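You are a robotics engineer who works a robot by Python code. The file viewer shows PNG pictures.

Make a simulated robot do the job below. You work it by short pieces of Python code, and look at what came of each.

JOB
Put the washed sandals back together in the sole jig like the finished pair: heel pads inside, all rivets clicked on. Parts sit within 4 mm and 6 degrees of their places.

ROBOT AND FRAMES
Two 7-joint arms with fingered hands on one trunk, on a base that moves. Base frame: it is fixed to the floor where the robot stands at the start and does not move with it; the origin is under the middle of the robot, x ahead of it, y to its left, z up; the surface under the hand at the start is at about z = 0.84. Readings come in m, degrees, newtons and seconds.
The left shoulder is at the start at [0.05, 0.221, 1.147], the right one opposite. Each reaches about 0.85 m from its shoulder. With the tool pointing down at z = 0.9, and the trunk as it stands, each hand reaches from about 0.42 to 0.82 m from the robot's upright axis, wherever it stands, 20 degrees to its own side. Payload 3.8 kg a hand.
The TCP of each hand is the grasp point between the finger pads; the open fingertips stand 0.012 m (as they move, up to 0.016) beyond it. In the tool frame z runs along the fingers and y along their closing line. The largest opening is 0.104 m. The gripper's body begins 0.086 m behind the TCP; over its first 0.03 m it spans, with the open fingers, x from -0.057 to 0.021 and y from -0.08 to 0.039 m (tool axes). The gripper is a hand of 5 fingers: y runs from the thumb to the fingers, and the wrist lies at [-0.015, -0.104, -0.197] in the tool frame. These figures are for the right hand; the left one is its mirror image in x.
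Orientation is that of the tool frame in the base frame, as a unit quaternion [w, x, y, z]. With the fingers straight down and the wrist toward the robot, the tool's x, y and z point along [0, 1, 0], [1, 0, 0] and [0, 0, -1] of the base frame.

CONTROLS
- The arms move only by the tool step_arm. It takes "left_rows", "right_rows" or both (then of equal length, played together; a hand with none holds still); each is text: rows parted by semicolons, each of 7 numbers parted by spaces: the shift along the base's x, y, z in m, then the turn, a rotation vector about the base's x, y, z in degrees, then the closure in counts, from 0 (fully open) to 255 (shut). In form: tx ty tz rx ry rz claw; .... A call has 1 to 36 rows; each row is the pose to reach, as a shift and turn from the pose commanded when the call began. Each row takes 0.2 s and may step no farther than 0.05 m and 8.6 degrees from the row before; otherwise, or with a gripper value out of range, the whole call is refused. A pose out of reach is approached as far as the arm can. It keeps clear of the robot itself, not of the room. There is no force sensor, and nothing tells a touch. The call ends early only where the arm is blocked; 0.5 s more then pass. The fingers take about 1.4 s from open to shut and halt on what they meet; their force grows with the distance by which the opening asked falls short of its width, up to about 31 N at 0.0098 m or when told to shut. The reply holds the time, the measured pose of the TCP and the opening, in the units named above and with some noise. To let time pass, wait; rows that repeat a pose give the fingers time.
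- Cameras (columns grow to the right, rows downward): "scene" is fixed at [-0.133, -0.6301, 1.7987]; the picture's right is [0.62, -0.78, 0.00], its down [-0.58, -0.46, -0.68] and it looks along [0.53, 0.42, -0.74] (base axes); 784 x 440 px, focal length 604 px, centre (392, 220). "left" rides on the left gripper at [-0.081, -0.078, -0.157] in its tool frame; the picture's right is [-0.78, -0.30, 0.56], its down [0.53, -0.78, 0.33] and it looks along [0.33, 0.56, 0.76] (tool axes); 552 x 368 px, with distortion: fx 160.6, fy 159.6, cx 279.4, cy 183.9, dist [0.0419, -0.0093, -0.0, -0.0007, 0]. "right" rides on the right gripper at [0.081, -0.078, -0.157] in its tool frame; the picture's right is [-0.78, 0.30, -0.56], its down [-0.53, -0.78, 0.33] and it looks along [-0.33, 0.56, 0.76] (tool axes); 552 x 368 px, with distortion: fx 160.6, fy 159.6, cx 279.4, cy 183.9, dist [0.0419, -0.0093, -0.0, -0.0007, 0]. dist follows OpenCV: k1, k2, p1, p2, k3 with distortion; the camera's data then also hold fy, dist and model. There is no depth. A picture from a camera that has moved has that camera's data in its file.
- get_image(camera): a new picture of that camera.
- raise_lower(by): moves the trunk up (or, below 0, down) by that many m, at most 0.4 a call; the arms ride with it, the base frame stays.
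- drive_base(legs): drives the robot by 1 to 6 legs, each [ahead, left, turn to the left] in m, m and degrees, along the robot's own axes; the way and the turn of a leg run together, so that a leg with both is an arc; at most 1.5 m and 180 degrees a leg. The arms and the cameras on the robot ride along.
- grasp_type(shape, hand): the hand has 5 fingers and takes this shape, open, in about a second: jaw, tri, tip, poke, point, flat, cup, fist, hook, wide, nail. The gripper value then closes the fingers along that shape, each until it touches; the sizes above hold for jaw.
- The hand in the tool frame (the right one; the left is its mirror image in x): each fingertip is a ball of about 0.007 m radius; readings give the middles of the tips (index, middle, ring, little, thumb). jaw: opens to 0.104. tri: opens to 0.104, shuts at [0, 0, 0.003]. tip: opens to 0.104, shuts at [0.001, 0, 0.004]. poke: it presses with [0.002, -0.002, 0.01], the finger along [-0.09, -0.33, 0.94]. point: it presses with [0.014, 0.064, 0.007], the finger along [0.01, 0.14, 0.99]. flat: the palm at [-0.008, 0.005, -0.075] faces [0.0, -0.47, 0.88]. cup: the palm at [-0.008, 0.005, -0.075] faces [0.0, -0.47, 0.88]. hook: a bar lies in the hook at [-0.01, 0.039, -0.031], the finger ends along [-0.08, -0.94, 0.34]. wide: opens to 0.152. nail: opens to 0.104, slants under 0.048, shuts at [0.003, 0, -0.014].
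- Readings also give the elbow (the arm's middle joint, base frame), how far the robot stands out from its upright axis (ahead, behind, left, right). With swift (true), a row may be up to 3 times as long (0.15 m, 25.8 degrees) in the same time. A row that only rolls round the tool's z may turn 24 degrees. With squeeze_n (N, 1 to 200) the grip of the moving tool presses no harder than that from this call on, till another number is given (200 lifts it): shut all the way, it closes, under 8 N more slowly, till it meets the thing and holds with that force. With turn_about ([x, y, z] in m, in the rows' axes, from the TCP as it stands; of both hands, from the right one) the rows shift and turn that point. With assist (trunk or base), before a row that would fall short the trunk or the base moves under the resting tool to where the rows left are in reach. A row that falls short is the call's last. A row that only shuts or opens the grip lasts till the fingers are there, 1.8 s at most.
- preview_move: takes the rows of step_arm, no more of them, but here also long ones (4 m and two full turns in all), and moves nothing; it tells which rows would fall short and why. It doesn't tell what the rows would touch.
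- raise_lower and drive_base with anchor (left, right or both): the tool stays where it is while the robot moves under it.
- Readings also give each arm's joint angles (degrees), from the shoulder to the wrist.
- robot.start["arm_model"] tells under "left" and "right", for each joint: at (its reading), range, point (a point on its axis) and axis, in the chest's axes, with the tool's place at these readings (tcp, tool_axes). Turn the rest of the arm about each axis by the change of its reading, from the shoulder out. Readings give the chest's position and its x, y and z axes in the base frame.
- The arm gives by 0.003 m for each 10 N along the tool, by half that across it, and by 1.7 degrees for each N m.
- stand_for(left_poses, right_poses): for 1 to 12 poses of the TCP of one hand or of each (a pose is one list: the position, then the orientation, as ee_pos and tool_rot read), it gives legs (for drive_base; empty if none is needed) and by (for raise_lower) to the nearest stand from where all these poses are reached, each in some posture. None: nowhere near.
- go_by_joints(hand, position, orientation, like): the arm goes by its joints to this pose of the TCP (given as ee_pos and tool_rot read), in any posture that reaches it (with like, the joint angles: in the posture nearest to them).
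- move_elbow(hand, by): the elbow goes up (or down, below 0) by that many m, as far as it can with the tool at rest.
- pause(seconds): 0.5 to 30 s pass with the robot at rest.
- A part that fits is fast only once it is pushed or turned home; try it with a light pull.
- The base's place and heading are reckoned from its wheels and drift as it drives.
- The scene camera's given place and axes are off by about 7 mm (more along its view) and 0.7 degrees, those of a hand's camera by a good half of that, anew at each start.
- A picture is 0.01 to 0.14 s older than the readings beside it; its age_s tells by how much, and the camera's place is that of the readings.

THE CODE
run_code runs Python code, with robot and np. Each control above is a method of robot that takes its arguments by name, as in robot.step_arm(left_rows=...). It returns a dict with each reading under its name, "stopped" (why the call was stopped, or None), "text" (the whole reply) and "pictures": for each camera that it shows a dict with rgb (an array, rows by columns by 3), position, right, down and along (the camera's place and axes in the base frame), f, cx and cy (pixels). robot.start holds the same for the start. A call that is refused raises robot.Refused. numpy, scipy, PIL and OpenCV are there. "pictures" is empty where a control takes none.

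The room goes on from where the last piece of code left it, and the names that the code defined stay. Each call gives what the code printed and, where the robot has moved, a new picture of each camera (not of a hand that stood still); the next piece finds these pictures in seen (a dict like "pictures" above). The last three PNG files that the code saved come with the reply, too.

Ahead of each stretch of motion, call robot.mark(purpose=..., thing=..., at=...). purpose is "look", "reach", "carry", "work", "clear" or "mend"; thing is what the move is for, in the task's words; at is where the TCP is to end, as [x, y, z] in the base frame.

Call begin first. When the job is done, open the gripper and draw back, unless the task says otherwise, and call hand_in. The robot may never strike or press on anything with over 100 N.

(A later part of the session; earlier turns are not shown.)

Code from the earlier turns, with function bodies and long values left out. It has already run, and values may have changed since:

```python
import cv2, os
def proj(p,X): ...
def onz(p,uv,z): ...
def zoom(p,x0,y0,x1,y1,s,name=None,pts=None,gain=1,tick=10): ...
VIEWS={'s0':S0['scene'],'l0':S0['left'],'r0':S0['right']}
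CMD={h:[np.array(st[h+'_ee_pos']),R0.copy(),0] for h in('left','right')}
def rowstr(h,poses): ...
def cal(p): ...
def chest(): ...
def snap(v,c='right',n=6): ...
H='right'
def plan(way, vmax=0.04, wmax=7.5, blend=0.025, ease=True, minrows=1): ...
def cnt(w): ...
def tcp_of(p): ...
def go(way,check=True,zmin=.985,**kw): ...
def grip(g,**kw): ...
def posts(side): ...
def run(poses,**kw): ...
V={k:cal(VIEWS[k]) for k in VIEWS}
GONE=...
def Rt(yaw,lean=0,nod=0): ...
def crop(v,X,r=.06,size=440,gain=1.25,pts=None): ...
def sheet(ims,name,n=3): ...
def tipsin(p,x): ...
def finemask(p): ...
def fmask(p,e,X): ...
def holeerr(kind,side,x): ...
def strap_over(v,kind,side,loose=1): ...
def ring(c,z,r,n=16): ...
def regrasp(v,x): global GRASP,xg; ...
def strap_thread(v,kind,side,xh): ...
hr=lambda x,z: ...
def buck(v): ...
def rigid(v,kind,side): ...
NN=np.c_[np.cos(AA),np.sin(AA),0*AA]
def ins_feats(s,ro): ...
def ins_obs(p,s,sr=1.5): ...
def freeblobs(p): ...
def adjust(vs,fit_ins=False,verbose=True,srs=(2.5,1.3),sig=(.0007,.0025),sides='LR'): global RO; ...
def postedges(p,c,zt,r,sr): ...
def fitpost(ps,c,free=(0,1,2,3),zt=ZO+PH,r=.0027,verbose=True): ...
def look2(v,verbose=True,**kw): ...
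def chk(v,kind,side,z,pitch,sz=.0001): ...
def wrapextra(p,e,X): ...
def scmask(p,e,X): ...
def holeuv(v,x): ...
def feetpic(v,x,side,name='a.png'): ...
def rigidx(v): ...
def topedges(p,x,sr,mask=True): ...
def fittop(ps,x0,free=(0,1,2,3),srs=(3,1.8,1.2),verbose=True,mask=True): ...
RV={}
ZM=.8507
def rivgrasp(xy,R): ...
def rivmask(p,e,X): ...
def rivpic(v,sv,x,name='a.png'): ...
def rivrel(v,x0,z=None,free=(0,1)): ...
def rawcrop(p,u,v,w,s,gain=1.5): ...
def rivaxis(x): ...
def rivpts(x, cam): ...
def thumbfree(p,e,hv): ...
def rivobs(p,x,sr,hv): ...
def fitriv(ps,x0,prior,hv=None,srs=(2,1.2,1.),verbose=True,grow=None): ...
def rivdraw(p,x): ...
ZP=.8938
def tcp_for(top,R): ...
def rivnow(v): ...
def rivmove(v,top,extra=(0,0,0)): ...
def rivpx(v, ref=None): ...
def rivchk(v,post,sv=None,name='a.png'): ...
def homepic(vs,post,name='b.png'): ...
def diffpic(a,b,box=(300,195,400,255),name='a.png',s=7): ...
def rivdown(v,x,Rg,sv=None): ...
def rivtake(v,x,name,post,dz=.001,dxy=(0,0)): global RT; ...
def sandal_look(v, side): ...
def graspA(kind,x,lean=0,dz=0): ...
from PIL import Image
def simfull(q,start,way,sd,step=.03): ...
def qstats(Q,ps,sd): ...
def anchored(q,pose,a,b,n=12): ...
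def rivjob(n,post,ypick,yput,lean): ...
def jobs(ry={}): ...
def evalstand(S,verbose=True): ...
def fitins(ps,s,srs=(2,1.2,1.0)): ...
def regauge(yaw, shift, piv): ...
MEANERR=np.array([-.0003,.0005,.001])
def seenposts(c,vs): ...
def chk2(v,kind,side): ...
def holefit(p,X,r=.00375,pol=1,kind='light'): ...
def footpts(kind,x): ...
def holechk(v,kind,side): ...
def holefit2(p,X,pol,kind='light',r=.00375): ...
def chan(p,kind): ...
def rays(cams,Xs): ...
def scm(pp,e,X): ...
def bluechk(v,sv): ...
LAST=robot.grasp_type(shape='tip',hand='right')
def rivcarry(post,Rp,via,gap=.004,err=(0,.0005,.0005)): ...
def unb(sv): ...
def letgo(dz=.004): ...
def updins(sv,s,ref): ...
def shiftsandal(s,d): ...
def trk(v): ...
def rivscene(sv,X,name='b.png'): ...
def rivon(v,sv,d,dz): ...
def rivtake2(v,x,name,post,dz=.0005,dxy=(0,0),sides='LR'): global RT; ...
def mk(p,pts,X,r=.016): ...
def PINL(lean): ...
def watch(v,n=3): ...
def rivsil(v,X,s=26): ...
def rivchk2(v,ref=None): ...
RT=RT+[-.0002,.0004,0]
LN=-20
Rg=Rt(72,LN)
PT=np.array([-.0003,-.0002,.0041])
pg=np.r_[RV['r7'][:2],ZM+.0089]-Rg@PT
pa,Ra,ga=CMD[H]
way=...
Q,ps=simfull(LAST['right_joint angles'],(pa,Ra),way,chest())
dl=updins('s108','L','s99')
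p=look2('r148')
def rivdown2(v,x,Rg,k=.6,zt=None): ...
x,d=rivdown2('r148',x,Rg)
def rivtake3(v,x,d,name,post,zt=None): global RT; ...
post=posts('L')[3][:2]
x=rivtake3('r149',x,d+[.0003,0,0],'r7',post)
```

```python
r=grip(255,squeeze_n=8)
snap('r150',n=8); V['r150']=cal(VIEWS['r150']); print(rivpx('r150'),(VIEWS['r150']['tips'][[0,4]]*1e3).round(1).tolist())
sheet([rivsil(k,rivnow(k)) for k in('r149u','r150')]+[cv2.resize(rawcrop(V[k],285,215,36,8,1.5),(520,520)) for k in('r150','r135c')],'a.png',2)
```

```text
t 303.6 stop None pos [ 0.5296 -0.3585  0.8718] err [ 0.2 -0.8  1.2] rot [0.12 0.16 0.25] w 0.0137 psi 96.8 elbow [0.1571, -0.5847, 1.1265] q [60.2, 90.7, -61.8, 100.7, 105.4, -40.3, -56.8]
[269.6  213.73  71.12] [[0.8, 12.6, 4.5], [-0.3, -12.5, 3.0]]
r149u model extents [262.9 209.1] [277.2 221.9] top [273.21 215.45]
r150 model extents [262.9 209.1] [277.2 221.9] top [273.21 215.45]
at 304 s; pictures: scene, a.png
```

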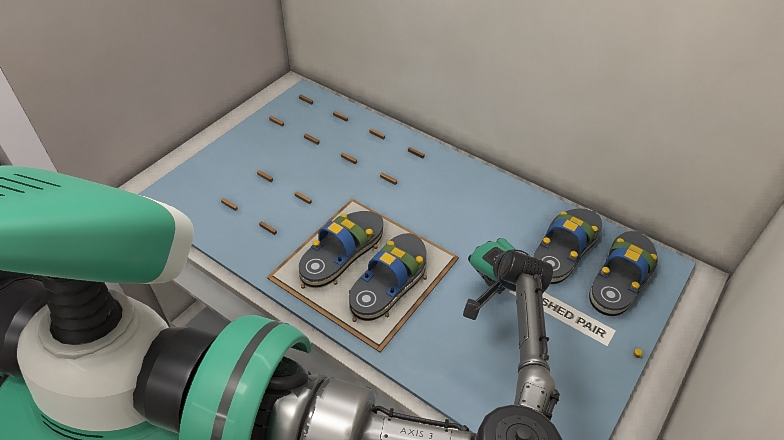

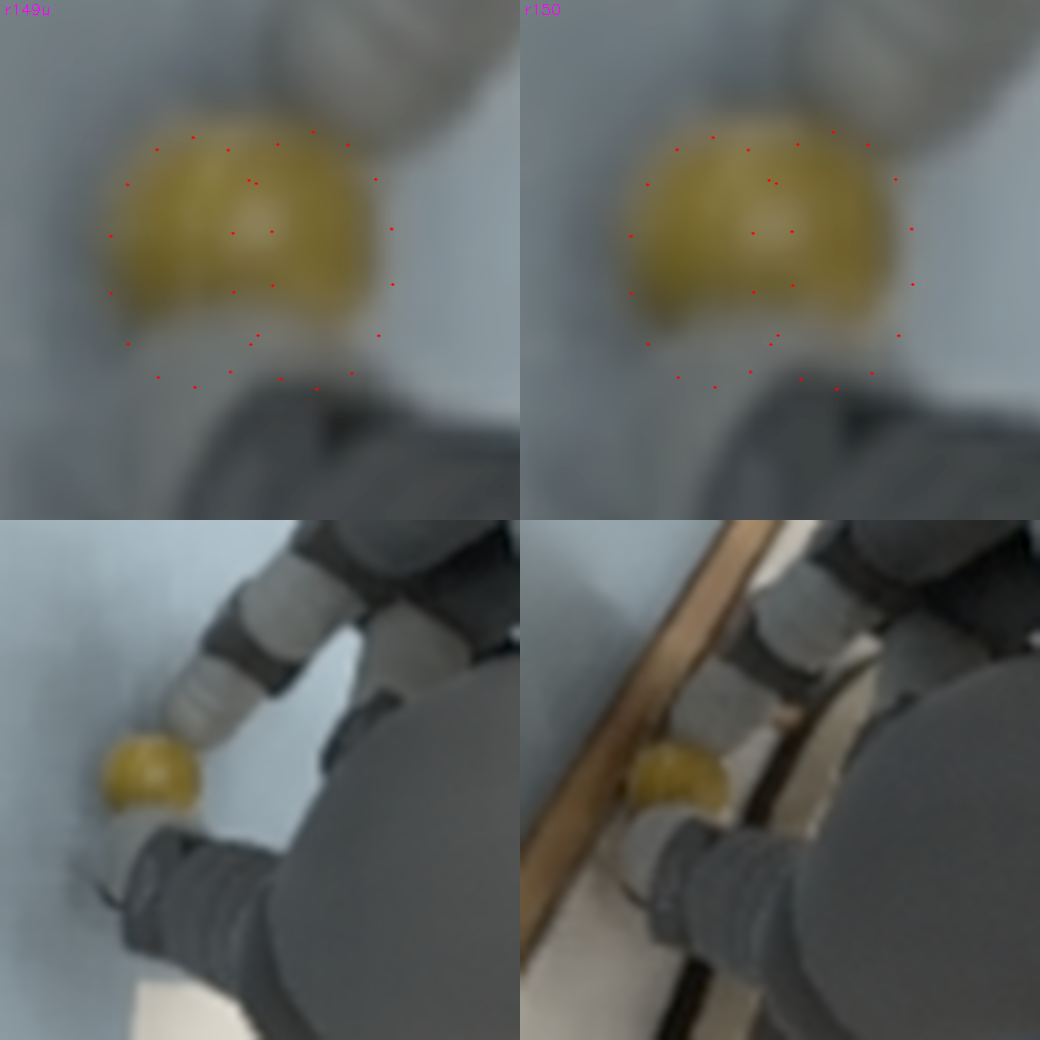

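```python
LAST=robot.pause(seconds=2.5)
snap('r151',n=8); V['r151']=cal(VIEWS['r151']); print(rivpx('r150'),rivpx('r151'),LAST['right_grip_width'],(VIEWS['r151']['tips'][[0,4]]*1e3).round(1).tolist())
sheet([rivsil(k,rivnow(k)) for k in('r150','r151')],'a.png',2)
```

```text
[269.6  213.73  71.12] [269.5  213.86  72.45] 0.0129 [[0.8, 12.6, 4.5], [-0.3, -12.5, 3.0]]
r150 model extents [262.9 209.1] [277.2 221.9] top [273.21 215.45]
r151 model extents [262.9 209.1] [277.2 221.9] top [273.21 215.45]
at 306 s; pictures: scene, a.png
```

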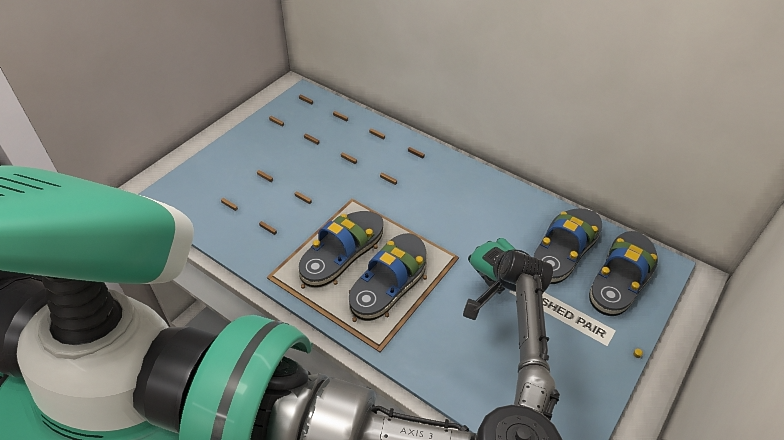

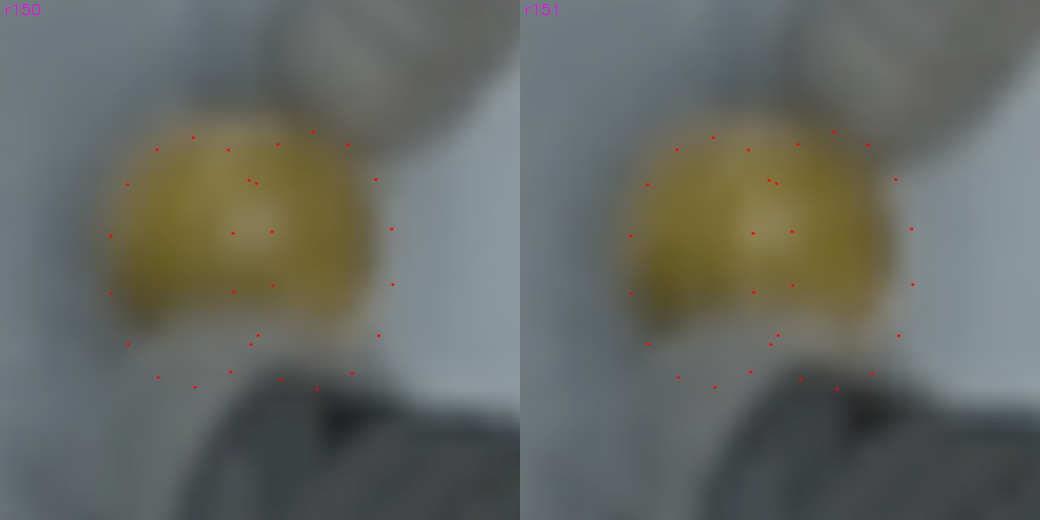

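```python
RT=np.array([.0002,0,.005]); post=np.array([.3763,-.1018]); Rp=Rt(103,LN)
pw=tcp_for([post[0]-.002,post[1],ZP+.009+.004],Rp)-[-.0008,.0006,0]; pa,Ra,_=CMD[H]
way=[(np.array([.505,-.345,.915]),Ra,255,.022),(np.array([.385,-.275,.925]),Rt(85,LN),255,.03),(np.array([.368,-.20,.925]),Rt(95,LN),255,.03),(pw+[-.004,-.012,.007],Rp,255,.025),(pw,Rp,255,.008)]
Q,ps=simfull(LAST['right_joint angles'],(pa,Ra),way,chest()); st=qstats(Q,ps,chest()); print(st)
ps=plan(way); print(np.array([a[0] for a in ps]).round(3)); print(robot.preview_move(right_rows=rowstr(H,ps))['text'][:300])
```

```text
{'m': np.float64(9.76812005989268), 'j': np.int64(4), 'ez': np.float64(1.0664901029116476), 'ew': np.float64(0.12359753634875437), 'ww': np.float64(0.27662189617524435), 'dmax': np.float64(0.4330654352727128), 'dmin': np.float64(0.2974836463637408), 'q': array([ 64.,  68., -57., 126.,  83., -56., -36.])}
[[ 0.524 -0.355  0.88 ]
 [ 0.514 -0.35   0.898]
 [ 0.5   -0.342  0.913]
 [ 0.477 -0.329  0.917]
 [ 0.452 -0.314  0.919]
 [ 0.426 -0.299  0.922]
 [ 0.401 -0.284  0.924]
 [ 0.384 -0.263  0.925]
 [ 0.376 -0.235  0.925]
 [ 0.37  -0.206  0.925]
 [ 0.368 -0.18   0.924]
 [ 0.369 -0.156  0.922]
 [ 0.369 -0.131  0.92 ]
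 [ 0.37  -0.114  0.917]
 [ 0.373 -0.106  0.913]
 [ 0.374 -0.103  0.912]]
every row is in reach
right fingertips at the last pose, as now bent (base frame): [[0.371, -0.091, 0.907], [0.363, -0.108, 0.965], [0.377, -0.108, 0.978], [0.385, -0.107, 0.987], [0.377, -0.115, 0.909]]
at 306 s; pictures: scene
```

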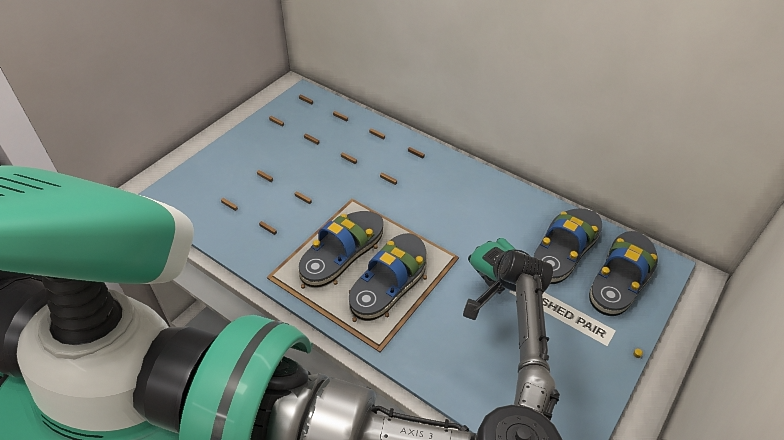

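```python
way=[(np.array([.505,-.345,.915]),Ra,255,.022),(np.array([.376,-.283,.925]),Rt(85,LN),255,.03),(np.array([.365,-.20,.925]),Rt(95,LN),255,.03),(pw+[-.005,-.012,.007],Rp,255,.025),(pw,Rp,255,.008)]
r=go(way)
X=rivchk2('r152','r151'); p=V['r152']; V['s109']=cal(snap('s109','scene',10))
sheet([rawcrop(p,280,215,50,7,1.8),crop(V['s109'],X+[.01,0,.02],r=.07,size=700,gain=1.6)],'b.png',2)
```

```text
t 310.1 stop None pos [ 0.3728 -0.1024  0.9115] err [-0.8  0.3 -0.1] rot [ 0.04 -0.29  0.18] w 0.0001 psi 80.3 elbow [0.2308, -0.5236, 1.0766] q [68.0, 69.0, -61.3, 126.1, 83.8, -54.3, -35.9]
code155:8: RuntimeWarning: invalid value encountered in scalar divide
  return np.array([(y*G[1]).sum()/y.sum(),(y*G[0]).sum()/y.sum(),y.sum()/25]).round(2)
r152 rigid top - post [-3.1 -0.1 11.2] px [nan nan  0.] w 0.0001 tips [[3.0, 4.3, 3.9], [-0.2, -6.8, 2.3]] tcp [ 0.3717 -0.1022  0.9115]
at 310 s; pictures: scene, right, a.png, b.png
```

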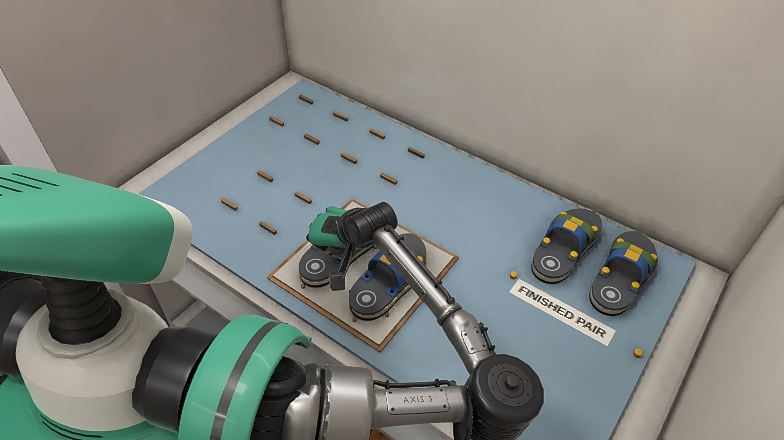

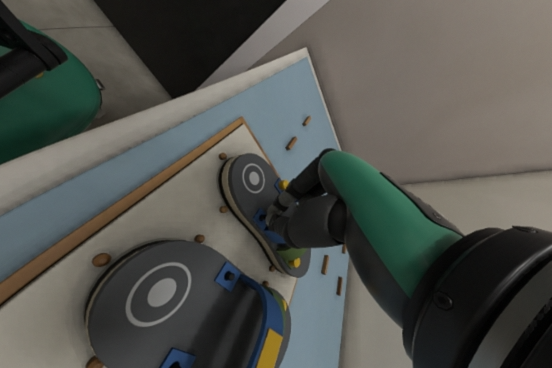

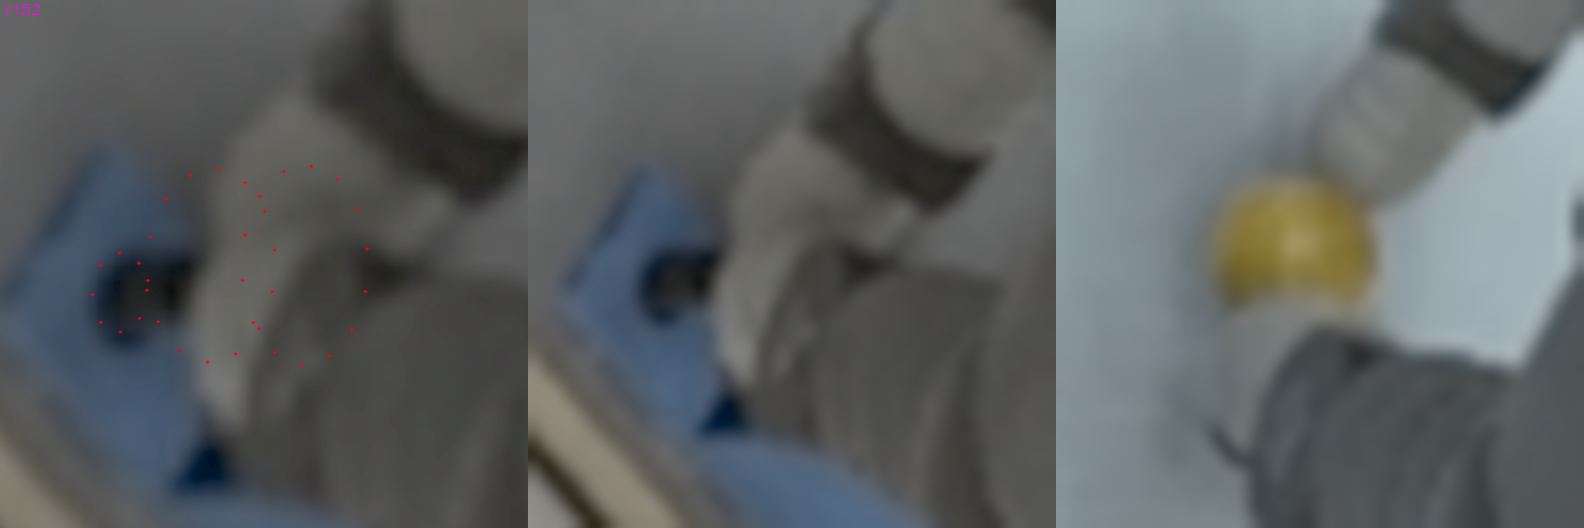

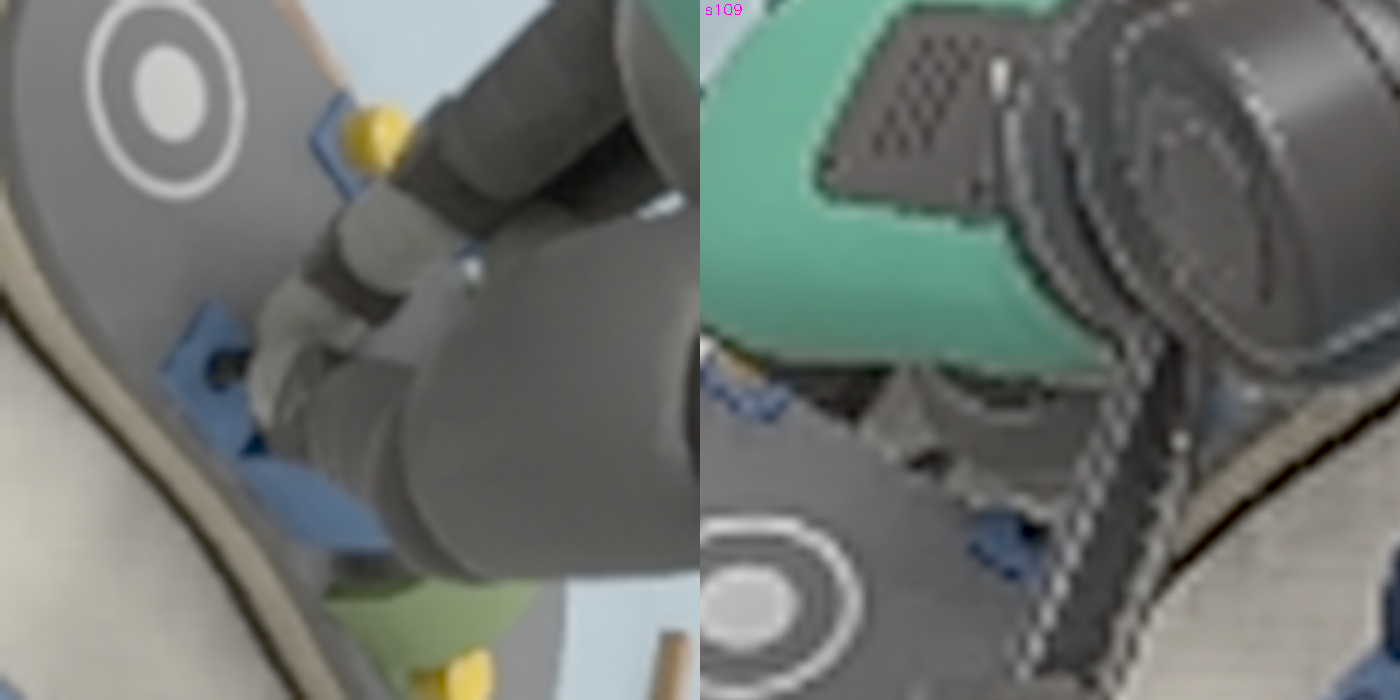

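```python
a=V['s109']; b=V['s108']
def yel(p): f=p['f32']; return ((f[...,0]+f[...,1])/2-f[...,2])/(f.sum(2)+30)*255
for nm,p in(('scene',a),('hand',V['r152'])):
    m=((yel(p)>38)&(p['f32'][...,0]<p['f32'][...,1]*1.35)).astype(np.uint8); n,lab,stt,cen=cv2.connectedComponentsWithStats(m)
    print(nm,[(cen[i].round(0).tolist(),int(stt[i,4])) for i in range(1,n) if stt[i,4]>=2])
Image.fromarray(cv2.resize((255*(a['rgb']/255.)**.75).astype(np.uint8)[140:440,230:680],None,fx=3.4,fy=3.4,interpolation=cv2.INTER_CUBIC)).save('a.png')
Image.fromarray(cv2.resize((255*(V['r152']['rgb']/255.)**.6).astype(np.uint8)[:,:380],None,fx=3,fy=3,interpolation=cv2.INTER_CUBIC)).save('b.png')
q=robot.get_image(camera='left')['pictures']['left']; Image.fromarray(cv2.resize(q['rgb'],None,fx=2,fy=2)).save('c.png')
```

```text
scene [([563.0, 214.0], 19), ([573.0, 223.0], 166), ([594.0, 228.0], 44), ([546.0, 240.0], 47), ([620.0, 240.0], 37), ([634.0, 252.0], 182), ([573.0, 254.0], 52), ([653.0, 256.0], 40), ([385.0, 259.0], 36), ([421.0, 258.0], 24), ([606.0, 270.0], 48), ([513.0, 275.0], 37), ([270.0, 276.0], 3), ([635.0, 285.0], 55), ([293.0, 290.0], 2), ([407.0, 290.0], 3), ([307.0, 298.0], 2), ([319.0, 309.0], 3), ([331.0, 317.0], 3), ([334.0, 319.0], 2), ([343.0, 324.0], 2), ([638.0, 352.0], 53)]
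hand [([40.0, 75.0], 7), ([195.0, 153.0], 505), ([197.0, 157.0], 5), ([187.0, 164.0], 5), ([176.0, 172.0], 2), ([170.0, 177.0], 2), ([284.0, 185.0], 69), ([160.0, 184.0], 2), ([135.0, 196.0], 127), ([157.0, 186.0], 2), ([221.0, 209.0], 3), ([224.0, 209.0], 6), ([294.0, 262.0], 91), ([325.0, 264.0], 15), ([284.0, 304.0], 41), ([269.0, 350.0], 607)]
at 310 s; pictures: a.png, b.png, c.png
```

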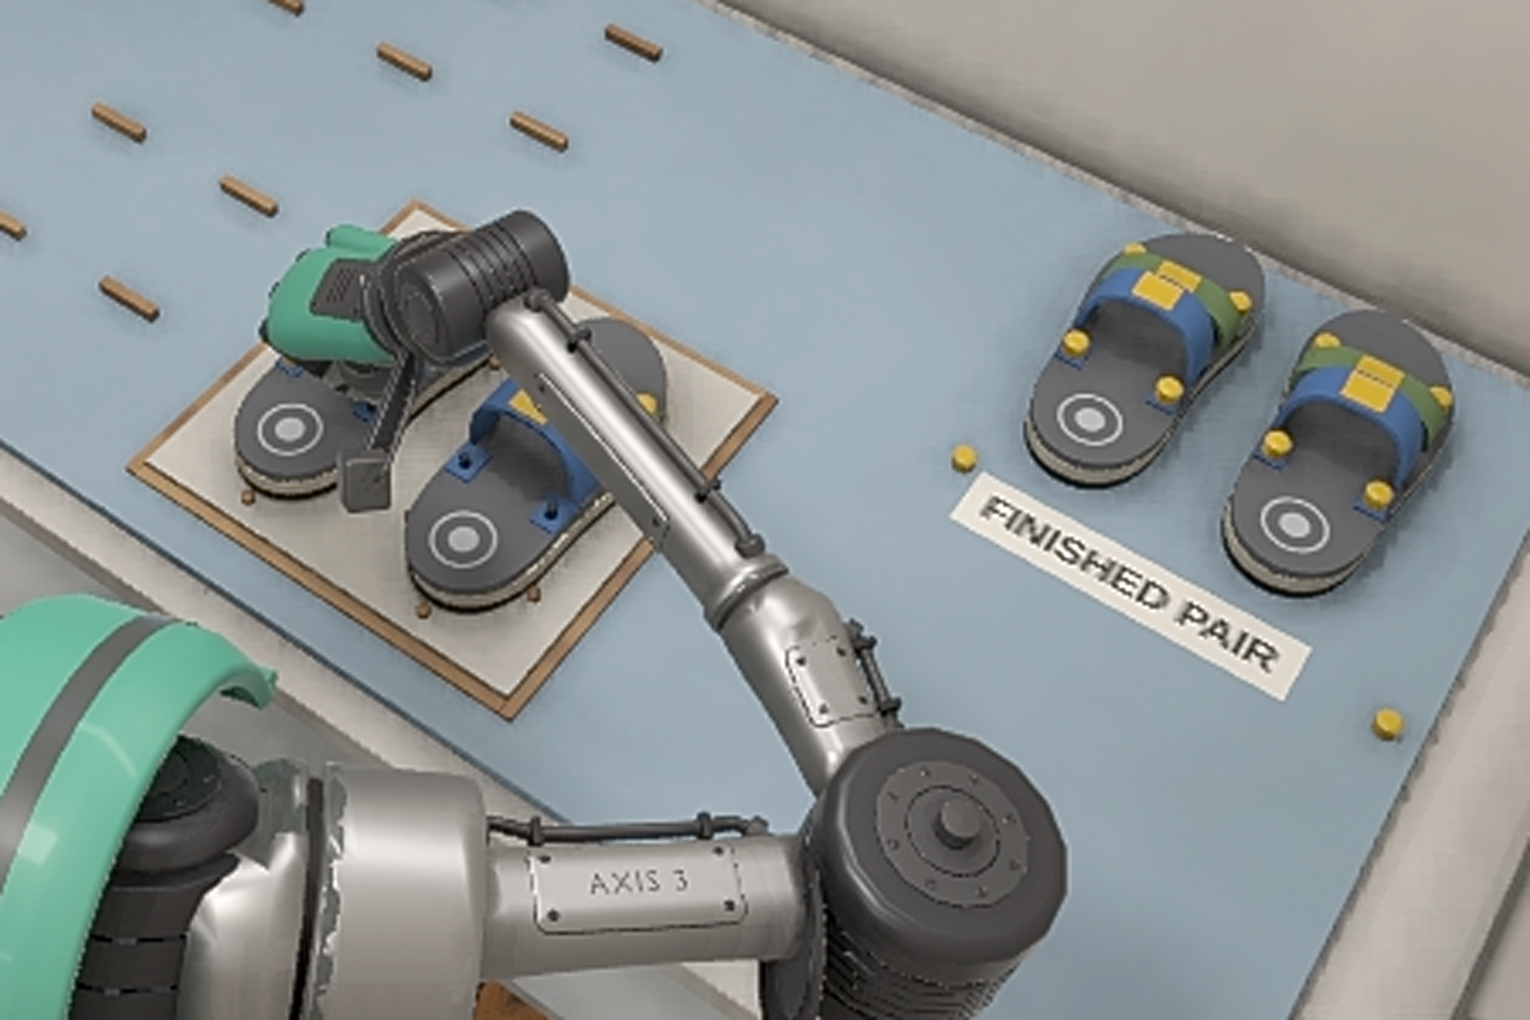

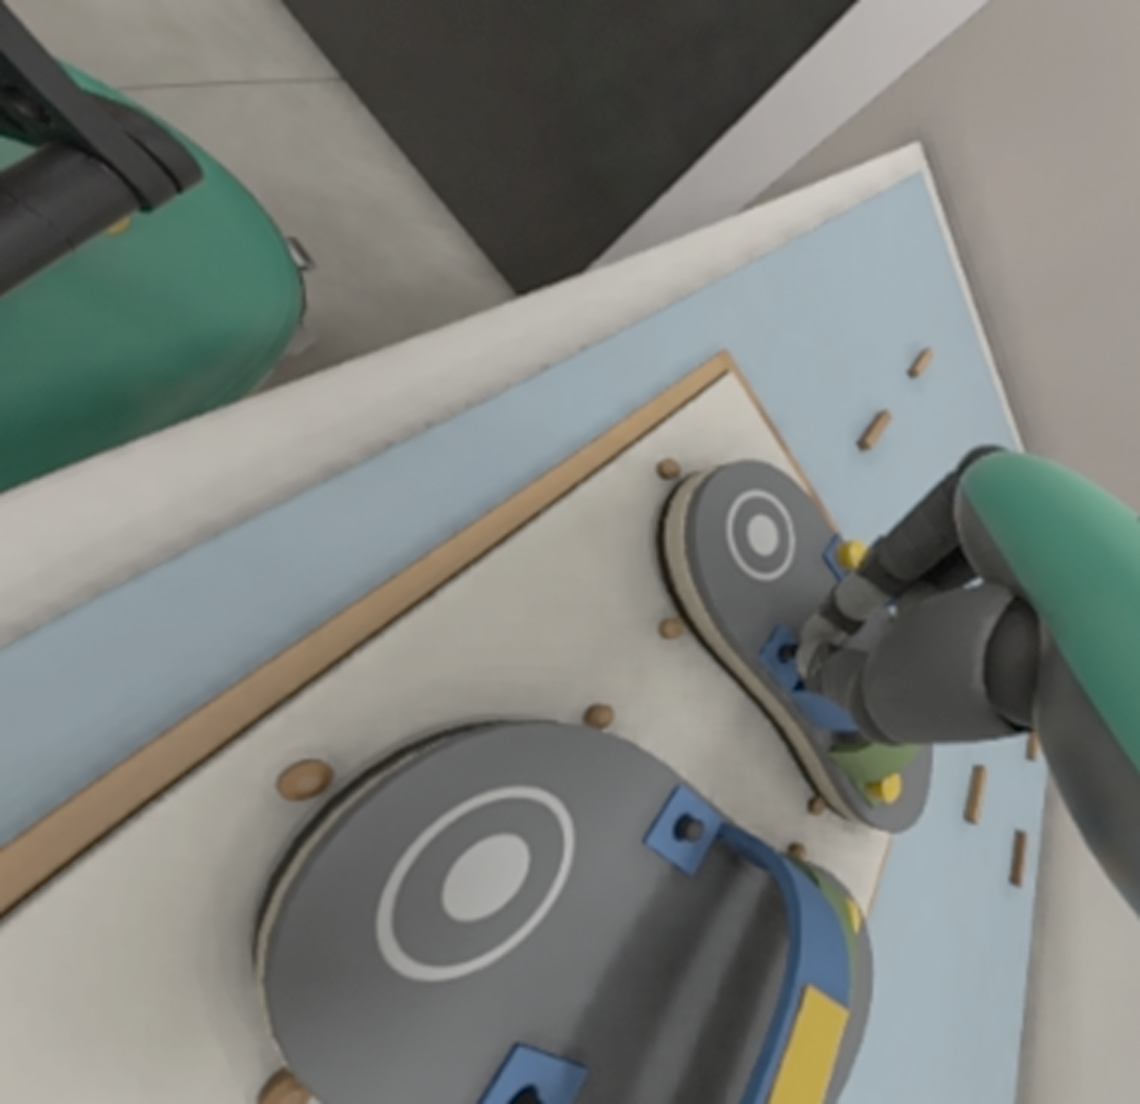

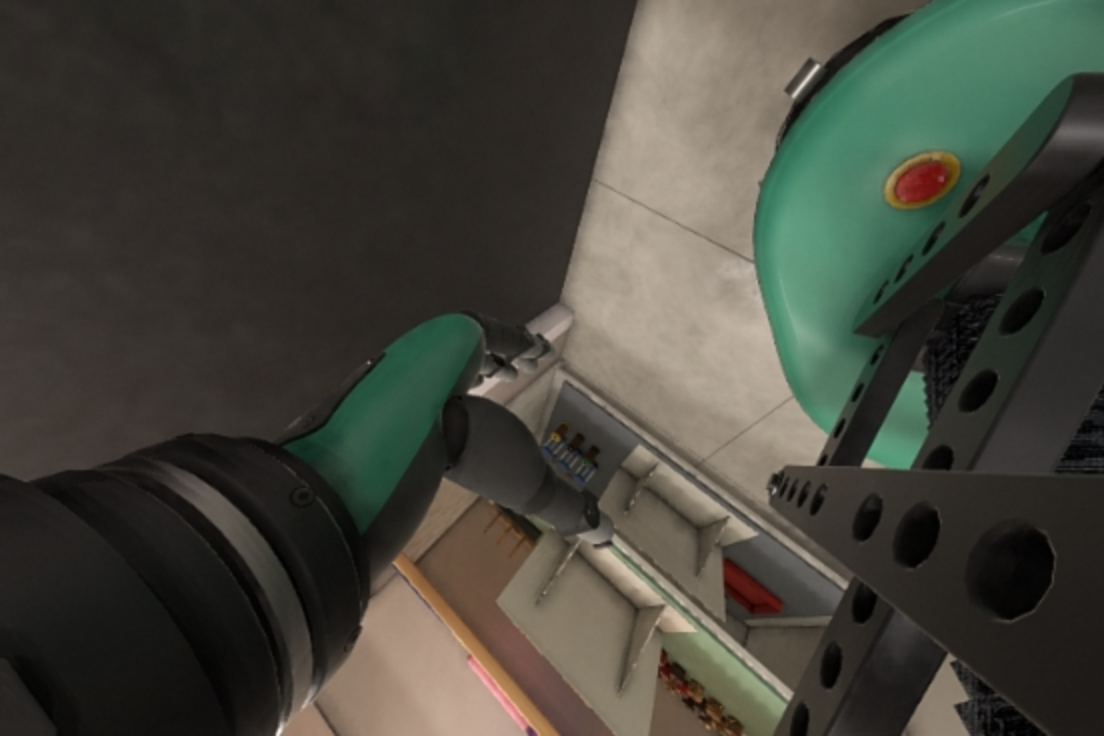

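```python
pa,Ra,_=CMD[H]; Rg=Rt(70,LN)
robot.mark(purpose='mend',thing='dropped rivet',at=[.47,-.32,.94])
way=[(pa+[-.006,-.01,.03],Ra,cnt(.012),.02),(np.array([.385,-.19,.965]),Rt(90,LN),cnt(.025),.035),(np.array([.47,-.32,.945]),Rg,cnt(.025),.035)]
Q,ps=simfull(LAST['right_joint angles'],(pa,Ra),way,chest()); print(qstats(Q,ps,chest()))
r=go(way); p=look2('r153'); a=V['s110']=cal(snap('s110','scene',10))
Image.fromarray(cv2.resize((255*(a['rgb']/255.)**.75).astype(np.uint8)[140:440,230:680],None,fx=3.4,fy=3.4,interpolation=cv2.INTER_CUBIC)).save('a.png')
Image.fromarray(cv2.resize((255*(p['rgb']/255.)**.6).astype(np.uint8)[:,:380],None,fx=3,fy=3,interpolation=cv2.INTER_CUBIC)).save('b.png')
```

```text
{'m': np.float64(12.231667806937367), 'j': np.int64(4), 'ez': np.float64(1.0810292140322584), 'ew': np.float64(0.1284139083025242), 'ww': np.float64(0.3157012827222953), 'dmax': np.float64(0.36583709874628234), 'dmin': np.float64(0.309064551578067), 'q': array([ 67., 100., -60., 119.,  97., -45., -36.])}
t 313.3 stop None pos [ 0.4701 -0.3201  0.946 ] err [ 0.1 -0.1  1. ] rot [-0.   -0.11  0.01] w 0.027 psi 94.6 elbow [0.1195, -0.5962, 1.1533] q [69.6, 99.5, -61.4, 119.4, 97.0, -45.6, -36.3]
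r153 [33, 140] ['pR_FR', 'pR_RR', 'pR_H', 'r6'] [ 0.   0.5 -2.8 -3.4 -0.6 -0.3] tcp [ 0.4671 -0.3206  0.9466] fk [ 0.4701 -0.3201  0.946 ]
med 0.109  [-0.0392  0.    ]
at 313 s; pictures: scene, right, a.png, b.png
```

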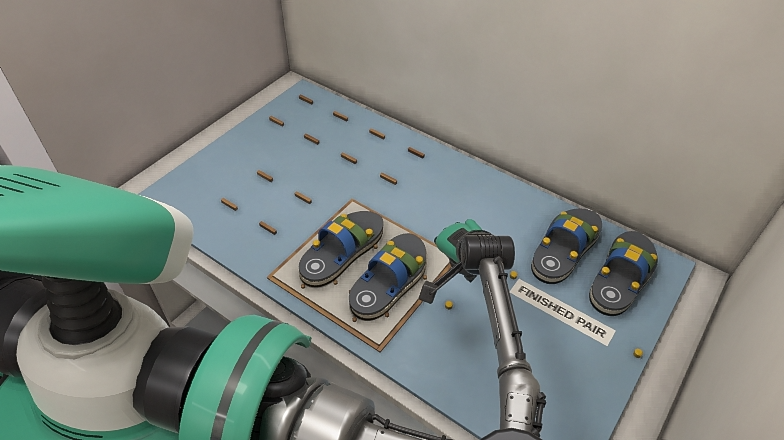

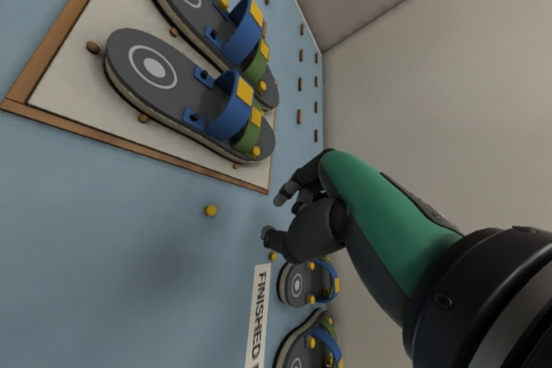

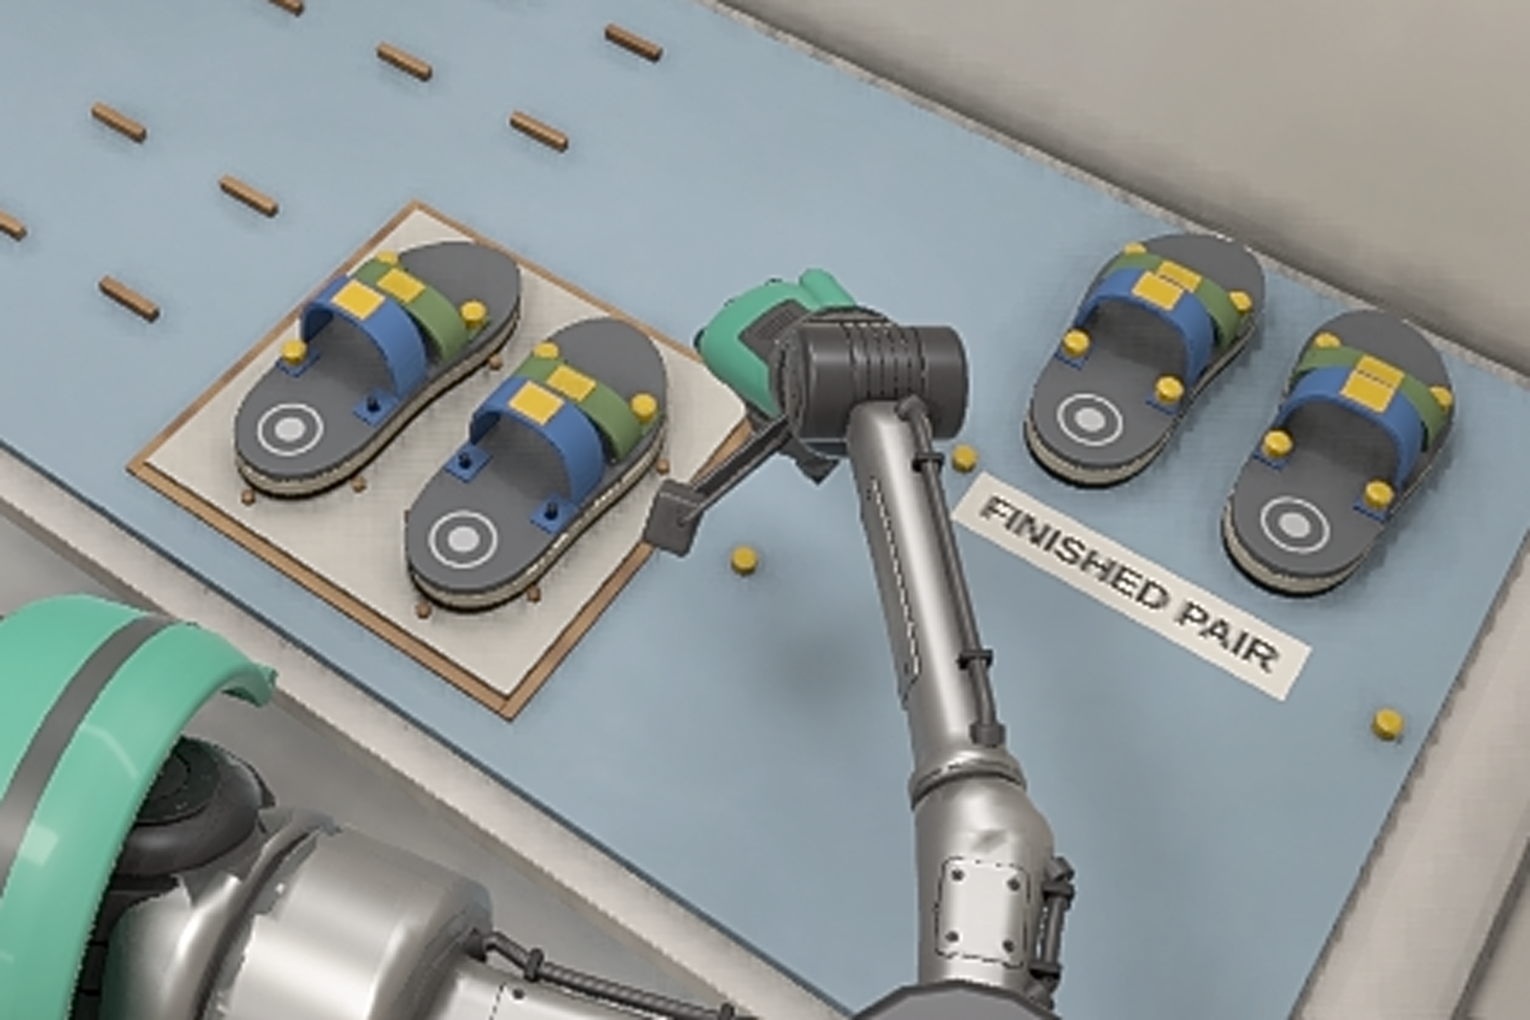

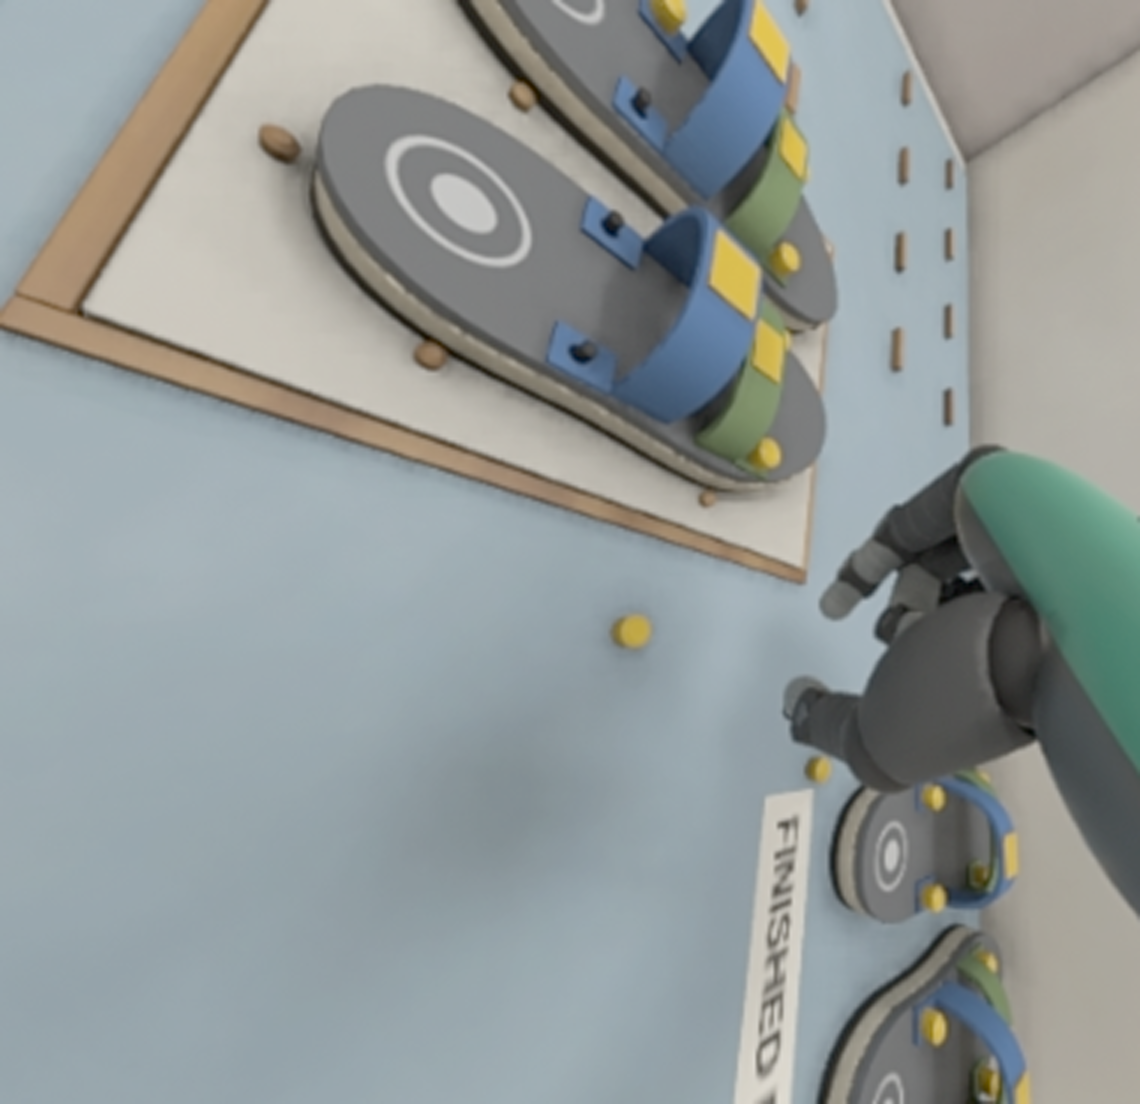

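```python
snap('r153',n=14); p=trk('r153'); c=onz(p,np.array([211.3,210.6]),ZM+.0089); x=fittop([p],np.r_[c,.007],free=(0,1),mask=False)
x2=fittop([unb('s110')],x,free=(0,1),mask=False); xx=fittop([p,unb('s110')],x,free=(0,1,2),mask=False)
sheet([rawcrop(p,211,211,14,20,1.2),rawcrop(V['s110'],449,305,10,28,1.1),rawcrop(V['s110'],513,275,10,28,1.1),rawcrop(V['r114'],266,219,14,20,1.2),rawcrop(V['r95'],188,231,14,20,1.2),rawcrop(V['s110'],638,353,10,28,1.1)],'a.png',3)
```

```text
r153 [33, 140] ['pR_FR', 'pR_RR', 'pR_H', 'r6'] [ 0.1  0.5 -2.8 -3.4 -0.6 -0.2] tcp [ 0.4671 -0.3206  0.9466] fk [ 0.4701 -0.3201  0.946 ]
med 0.103  [-0.0392  0.    ]
top [ 0.4427 -0.3172  0.8596  0.007 ] [28] med 0.2
top [ 0.442  -0.3159  0.8596  0.007 ] [28] med 0.16
top [ 0.4433 -0.317   0.8585  0.007 ] [28, 28] med 0.18
at 313 s; pictures: a.png
```

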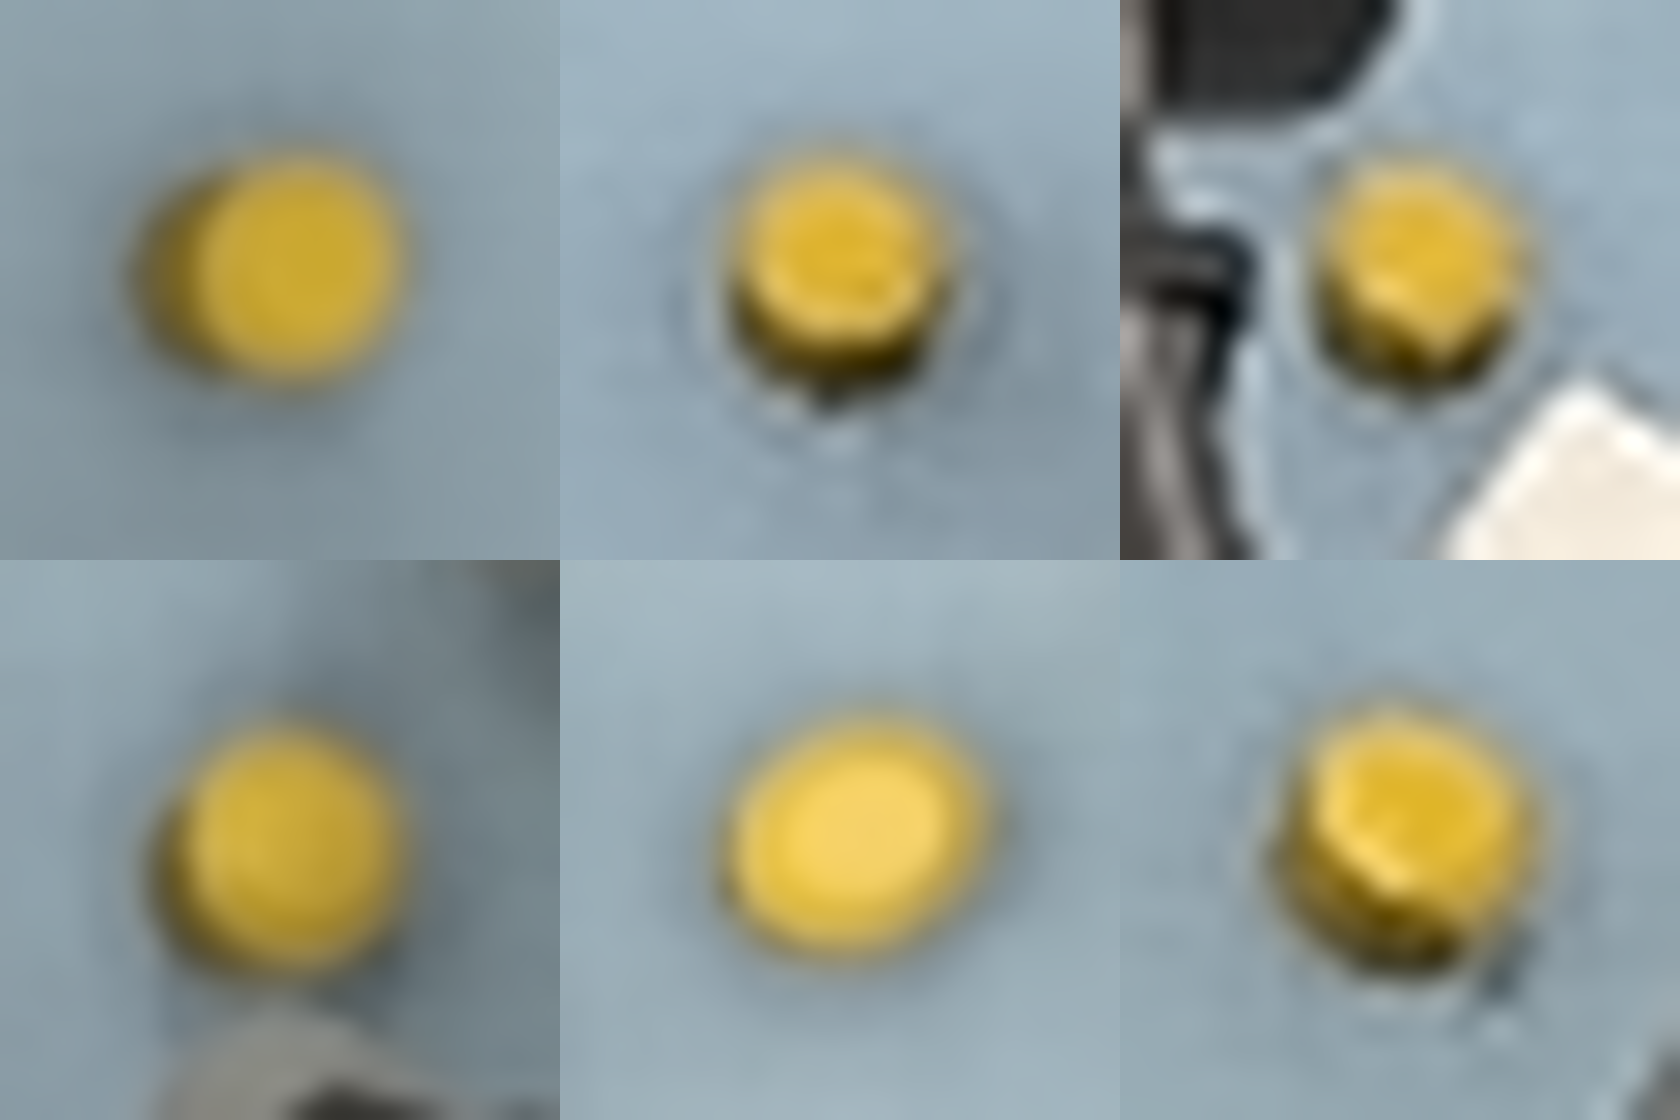

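```python
XD=np.r_[.4428,-.3171,ZM+.0089]; Rg=Rt(82,LN); PT=np.array([-.0002,-.0002,.0044]); pg=XD-Rg@PT
robot.mark(purpose='mend',thing='dropped rivet',at=np.round(pg,3).tolist())
e=tcp_of(V['r153'])[0]-CMD[H][0]
way=[(pg+[0,0,.016]-e*.6,Rg,cnt(.025),.025)]
Q,ps=simfull(LAST['right_joint angles'],CMD[H][:2],way+[(pg,Rg)],chest()); print(qstats(Q,ps,chest()))
r=go(way); snap('r154',n=8); p=trk('r154'); x=rivrel('r154',XD)
def rivdown3(v,x,Rg,k=.6):
    p=V[v]; pg=np.r_[x[:2],ZM+.0089]-Rg@PT; e=tcp_of(p)[0]-CMD[H][0]; print('err',(e*1e3).round(1))
    c=pg-(k*e+(1-k)*np.array([-.0012,.0002,.0003])); c[2]+=.0004; g=CMD[H][2]
    go([(c+[0,0,.006],Rg,g,.012),(c,Rg,g,.005)]); return rivsee(v+'d',x)
def rivsee(v,x):
    snap(v,n=10); p=trk(v); x=rivrel(v,x); t,Rr=tcp_of(p); d=x[:3]-t-Rr@PT; side=Rr[:,0]*[1,1,0]; side/=np.linalg.norm(side)
    print('rivet - pinch point',(d*1e3).round(1),'across',round(d@side*1e3,1),'tcp over mat',round((t[2]-ZM)*1e3,1))
    U=proj(p,np.vstack([x[:3]+NN*.007,x[:3]-[0,0,.009]+NN*.007]))[::2]
    sheet([crop(p,x[:3]-[0,0,.004],r=.022,size=672,gain=1.6,pts=U),rawcrop(p,272,214,24,14,1.5)],'a.png',2); return x,d
x[:2]=(x[:2]+XD[:2])/2
x,d=rivdown3('r154',x,Rg)
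```

```text
{'m': np.float64(24.551745960499375), 'j': np.int64(4), 'ez': np.float64(1.1482037851703542), 'ew': np.float64(0.1262556357676644), 'ww': np.float64(0.3033120547561826), 'dmax': np.float64(0.36770327429971783), 'dmin': np.float64(0.3650433439420225), 'q': array([ 65., 100., -72., 119., 106., -35., -59.])}
t 314.5 stop None pos [ 0.4428 -0.3157  0.8785] err [-0.1  0.6 -0.2] rot [-0.02 -0.21  0.08] w 0.0269 psi 101.0 elbow [0.1167, -0.5995, 1.1501] q [65.3, 100.5, -69.6, 119.5, 106.6, -36.7, -58.3]
r154 [71, 99] ['pR_RR', 'pR_H'] [-0.8 -0.4 -1.5 -4.9 -3.7 -0.5] tcp [ 0.4409 -0.3171  0.8795] fk [ 0.4428 -0.3157  0.8785]
med 0.19  [-0.0392  0.    ]
top [ 0.4431 -0.3182  0.8596  0.007 ] [27] med 0.13
rivet top in tool [ 4.7 -0.8 19.5] px [262.62 216.09] tips [[-0.3, 19.4, 3.5], [0.3, -21.4, 1.4]] tcp z 0.8795
err [-2.  -0.8  0.9]
t 315.3 stop None pos [ 0.4437 -0.3163  0.8645] err [0.7 0.6 1.1] rot [ 0.12 -0.22 -0.01] w 0.0272 psi 102.1 elbow [0.1159, -0.5966, 1.1465] q [64.1, 99.8, -70.9, 118.9, 106.2, -34.6, -59.2]
r154d [42, 99] ['pR_RR', 'pR_H', 'r6'] [-0.1 -0.3 -0.5 -3.  -4.6  0.9] tcp [ 0.441  -0.3168  0.8642] fk [ 0.4437 -0.3163  0.8645]
med 0.187  [-0.0392  0.    ]
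top [ 0.4423 -0.3175  0.8596  0.007 ] [24] med 0.22
rivet top in tool [ 0.3 -0.5  4.8] px [272.3  215.35] tips [[-0.3, 19.4, 3.5], [0.3, -21.4, 1.4]] tcp z 0.8642
rivet - pinch point [-0.4 -0.3 -0.6] across 0.3 tcp over mat 13.5
at 315 s; pictures: scene, right, a.png
```

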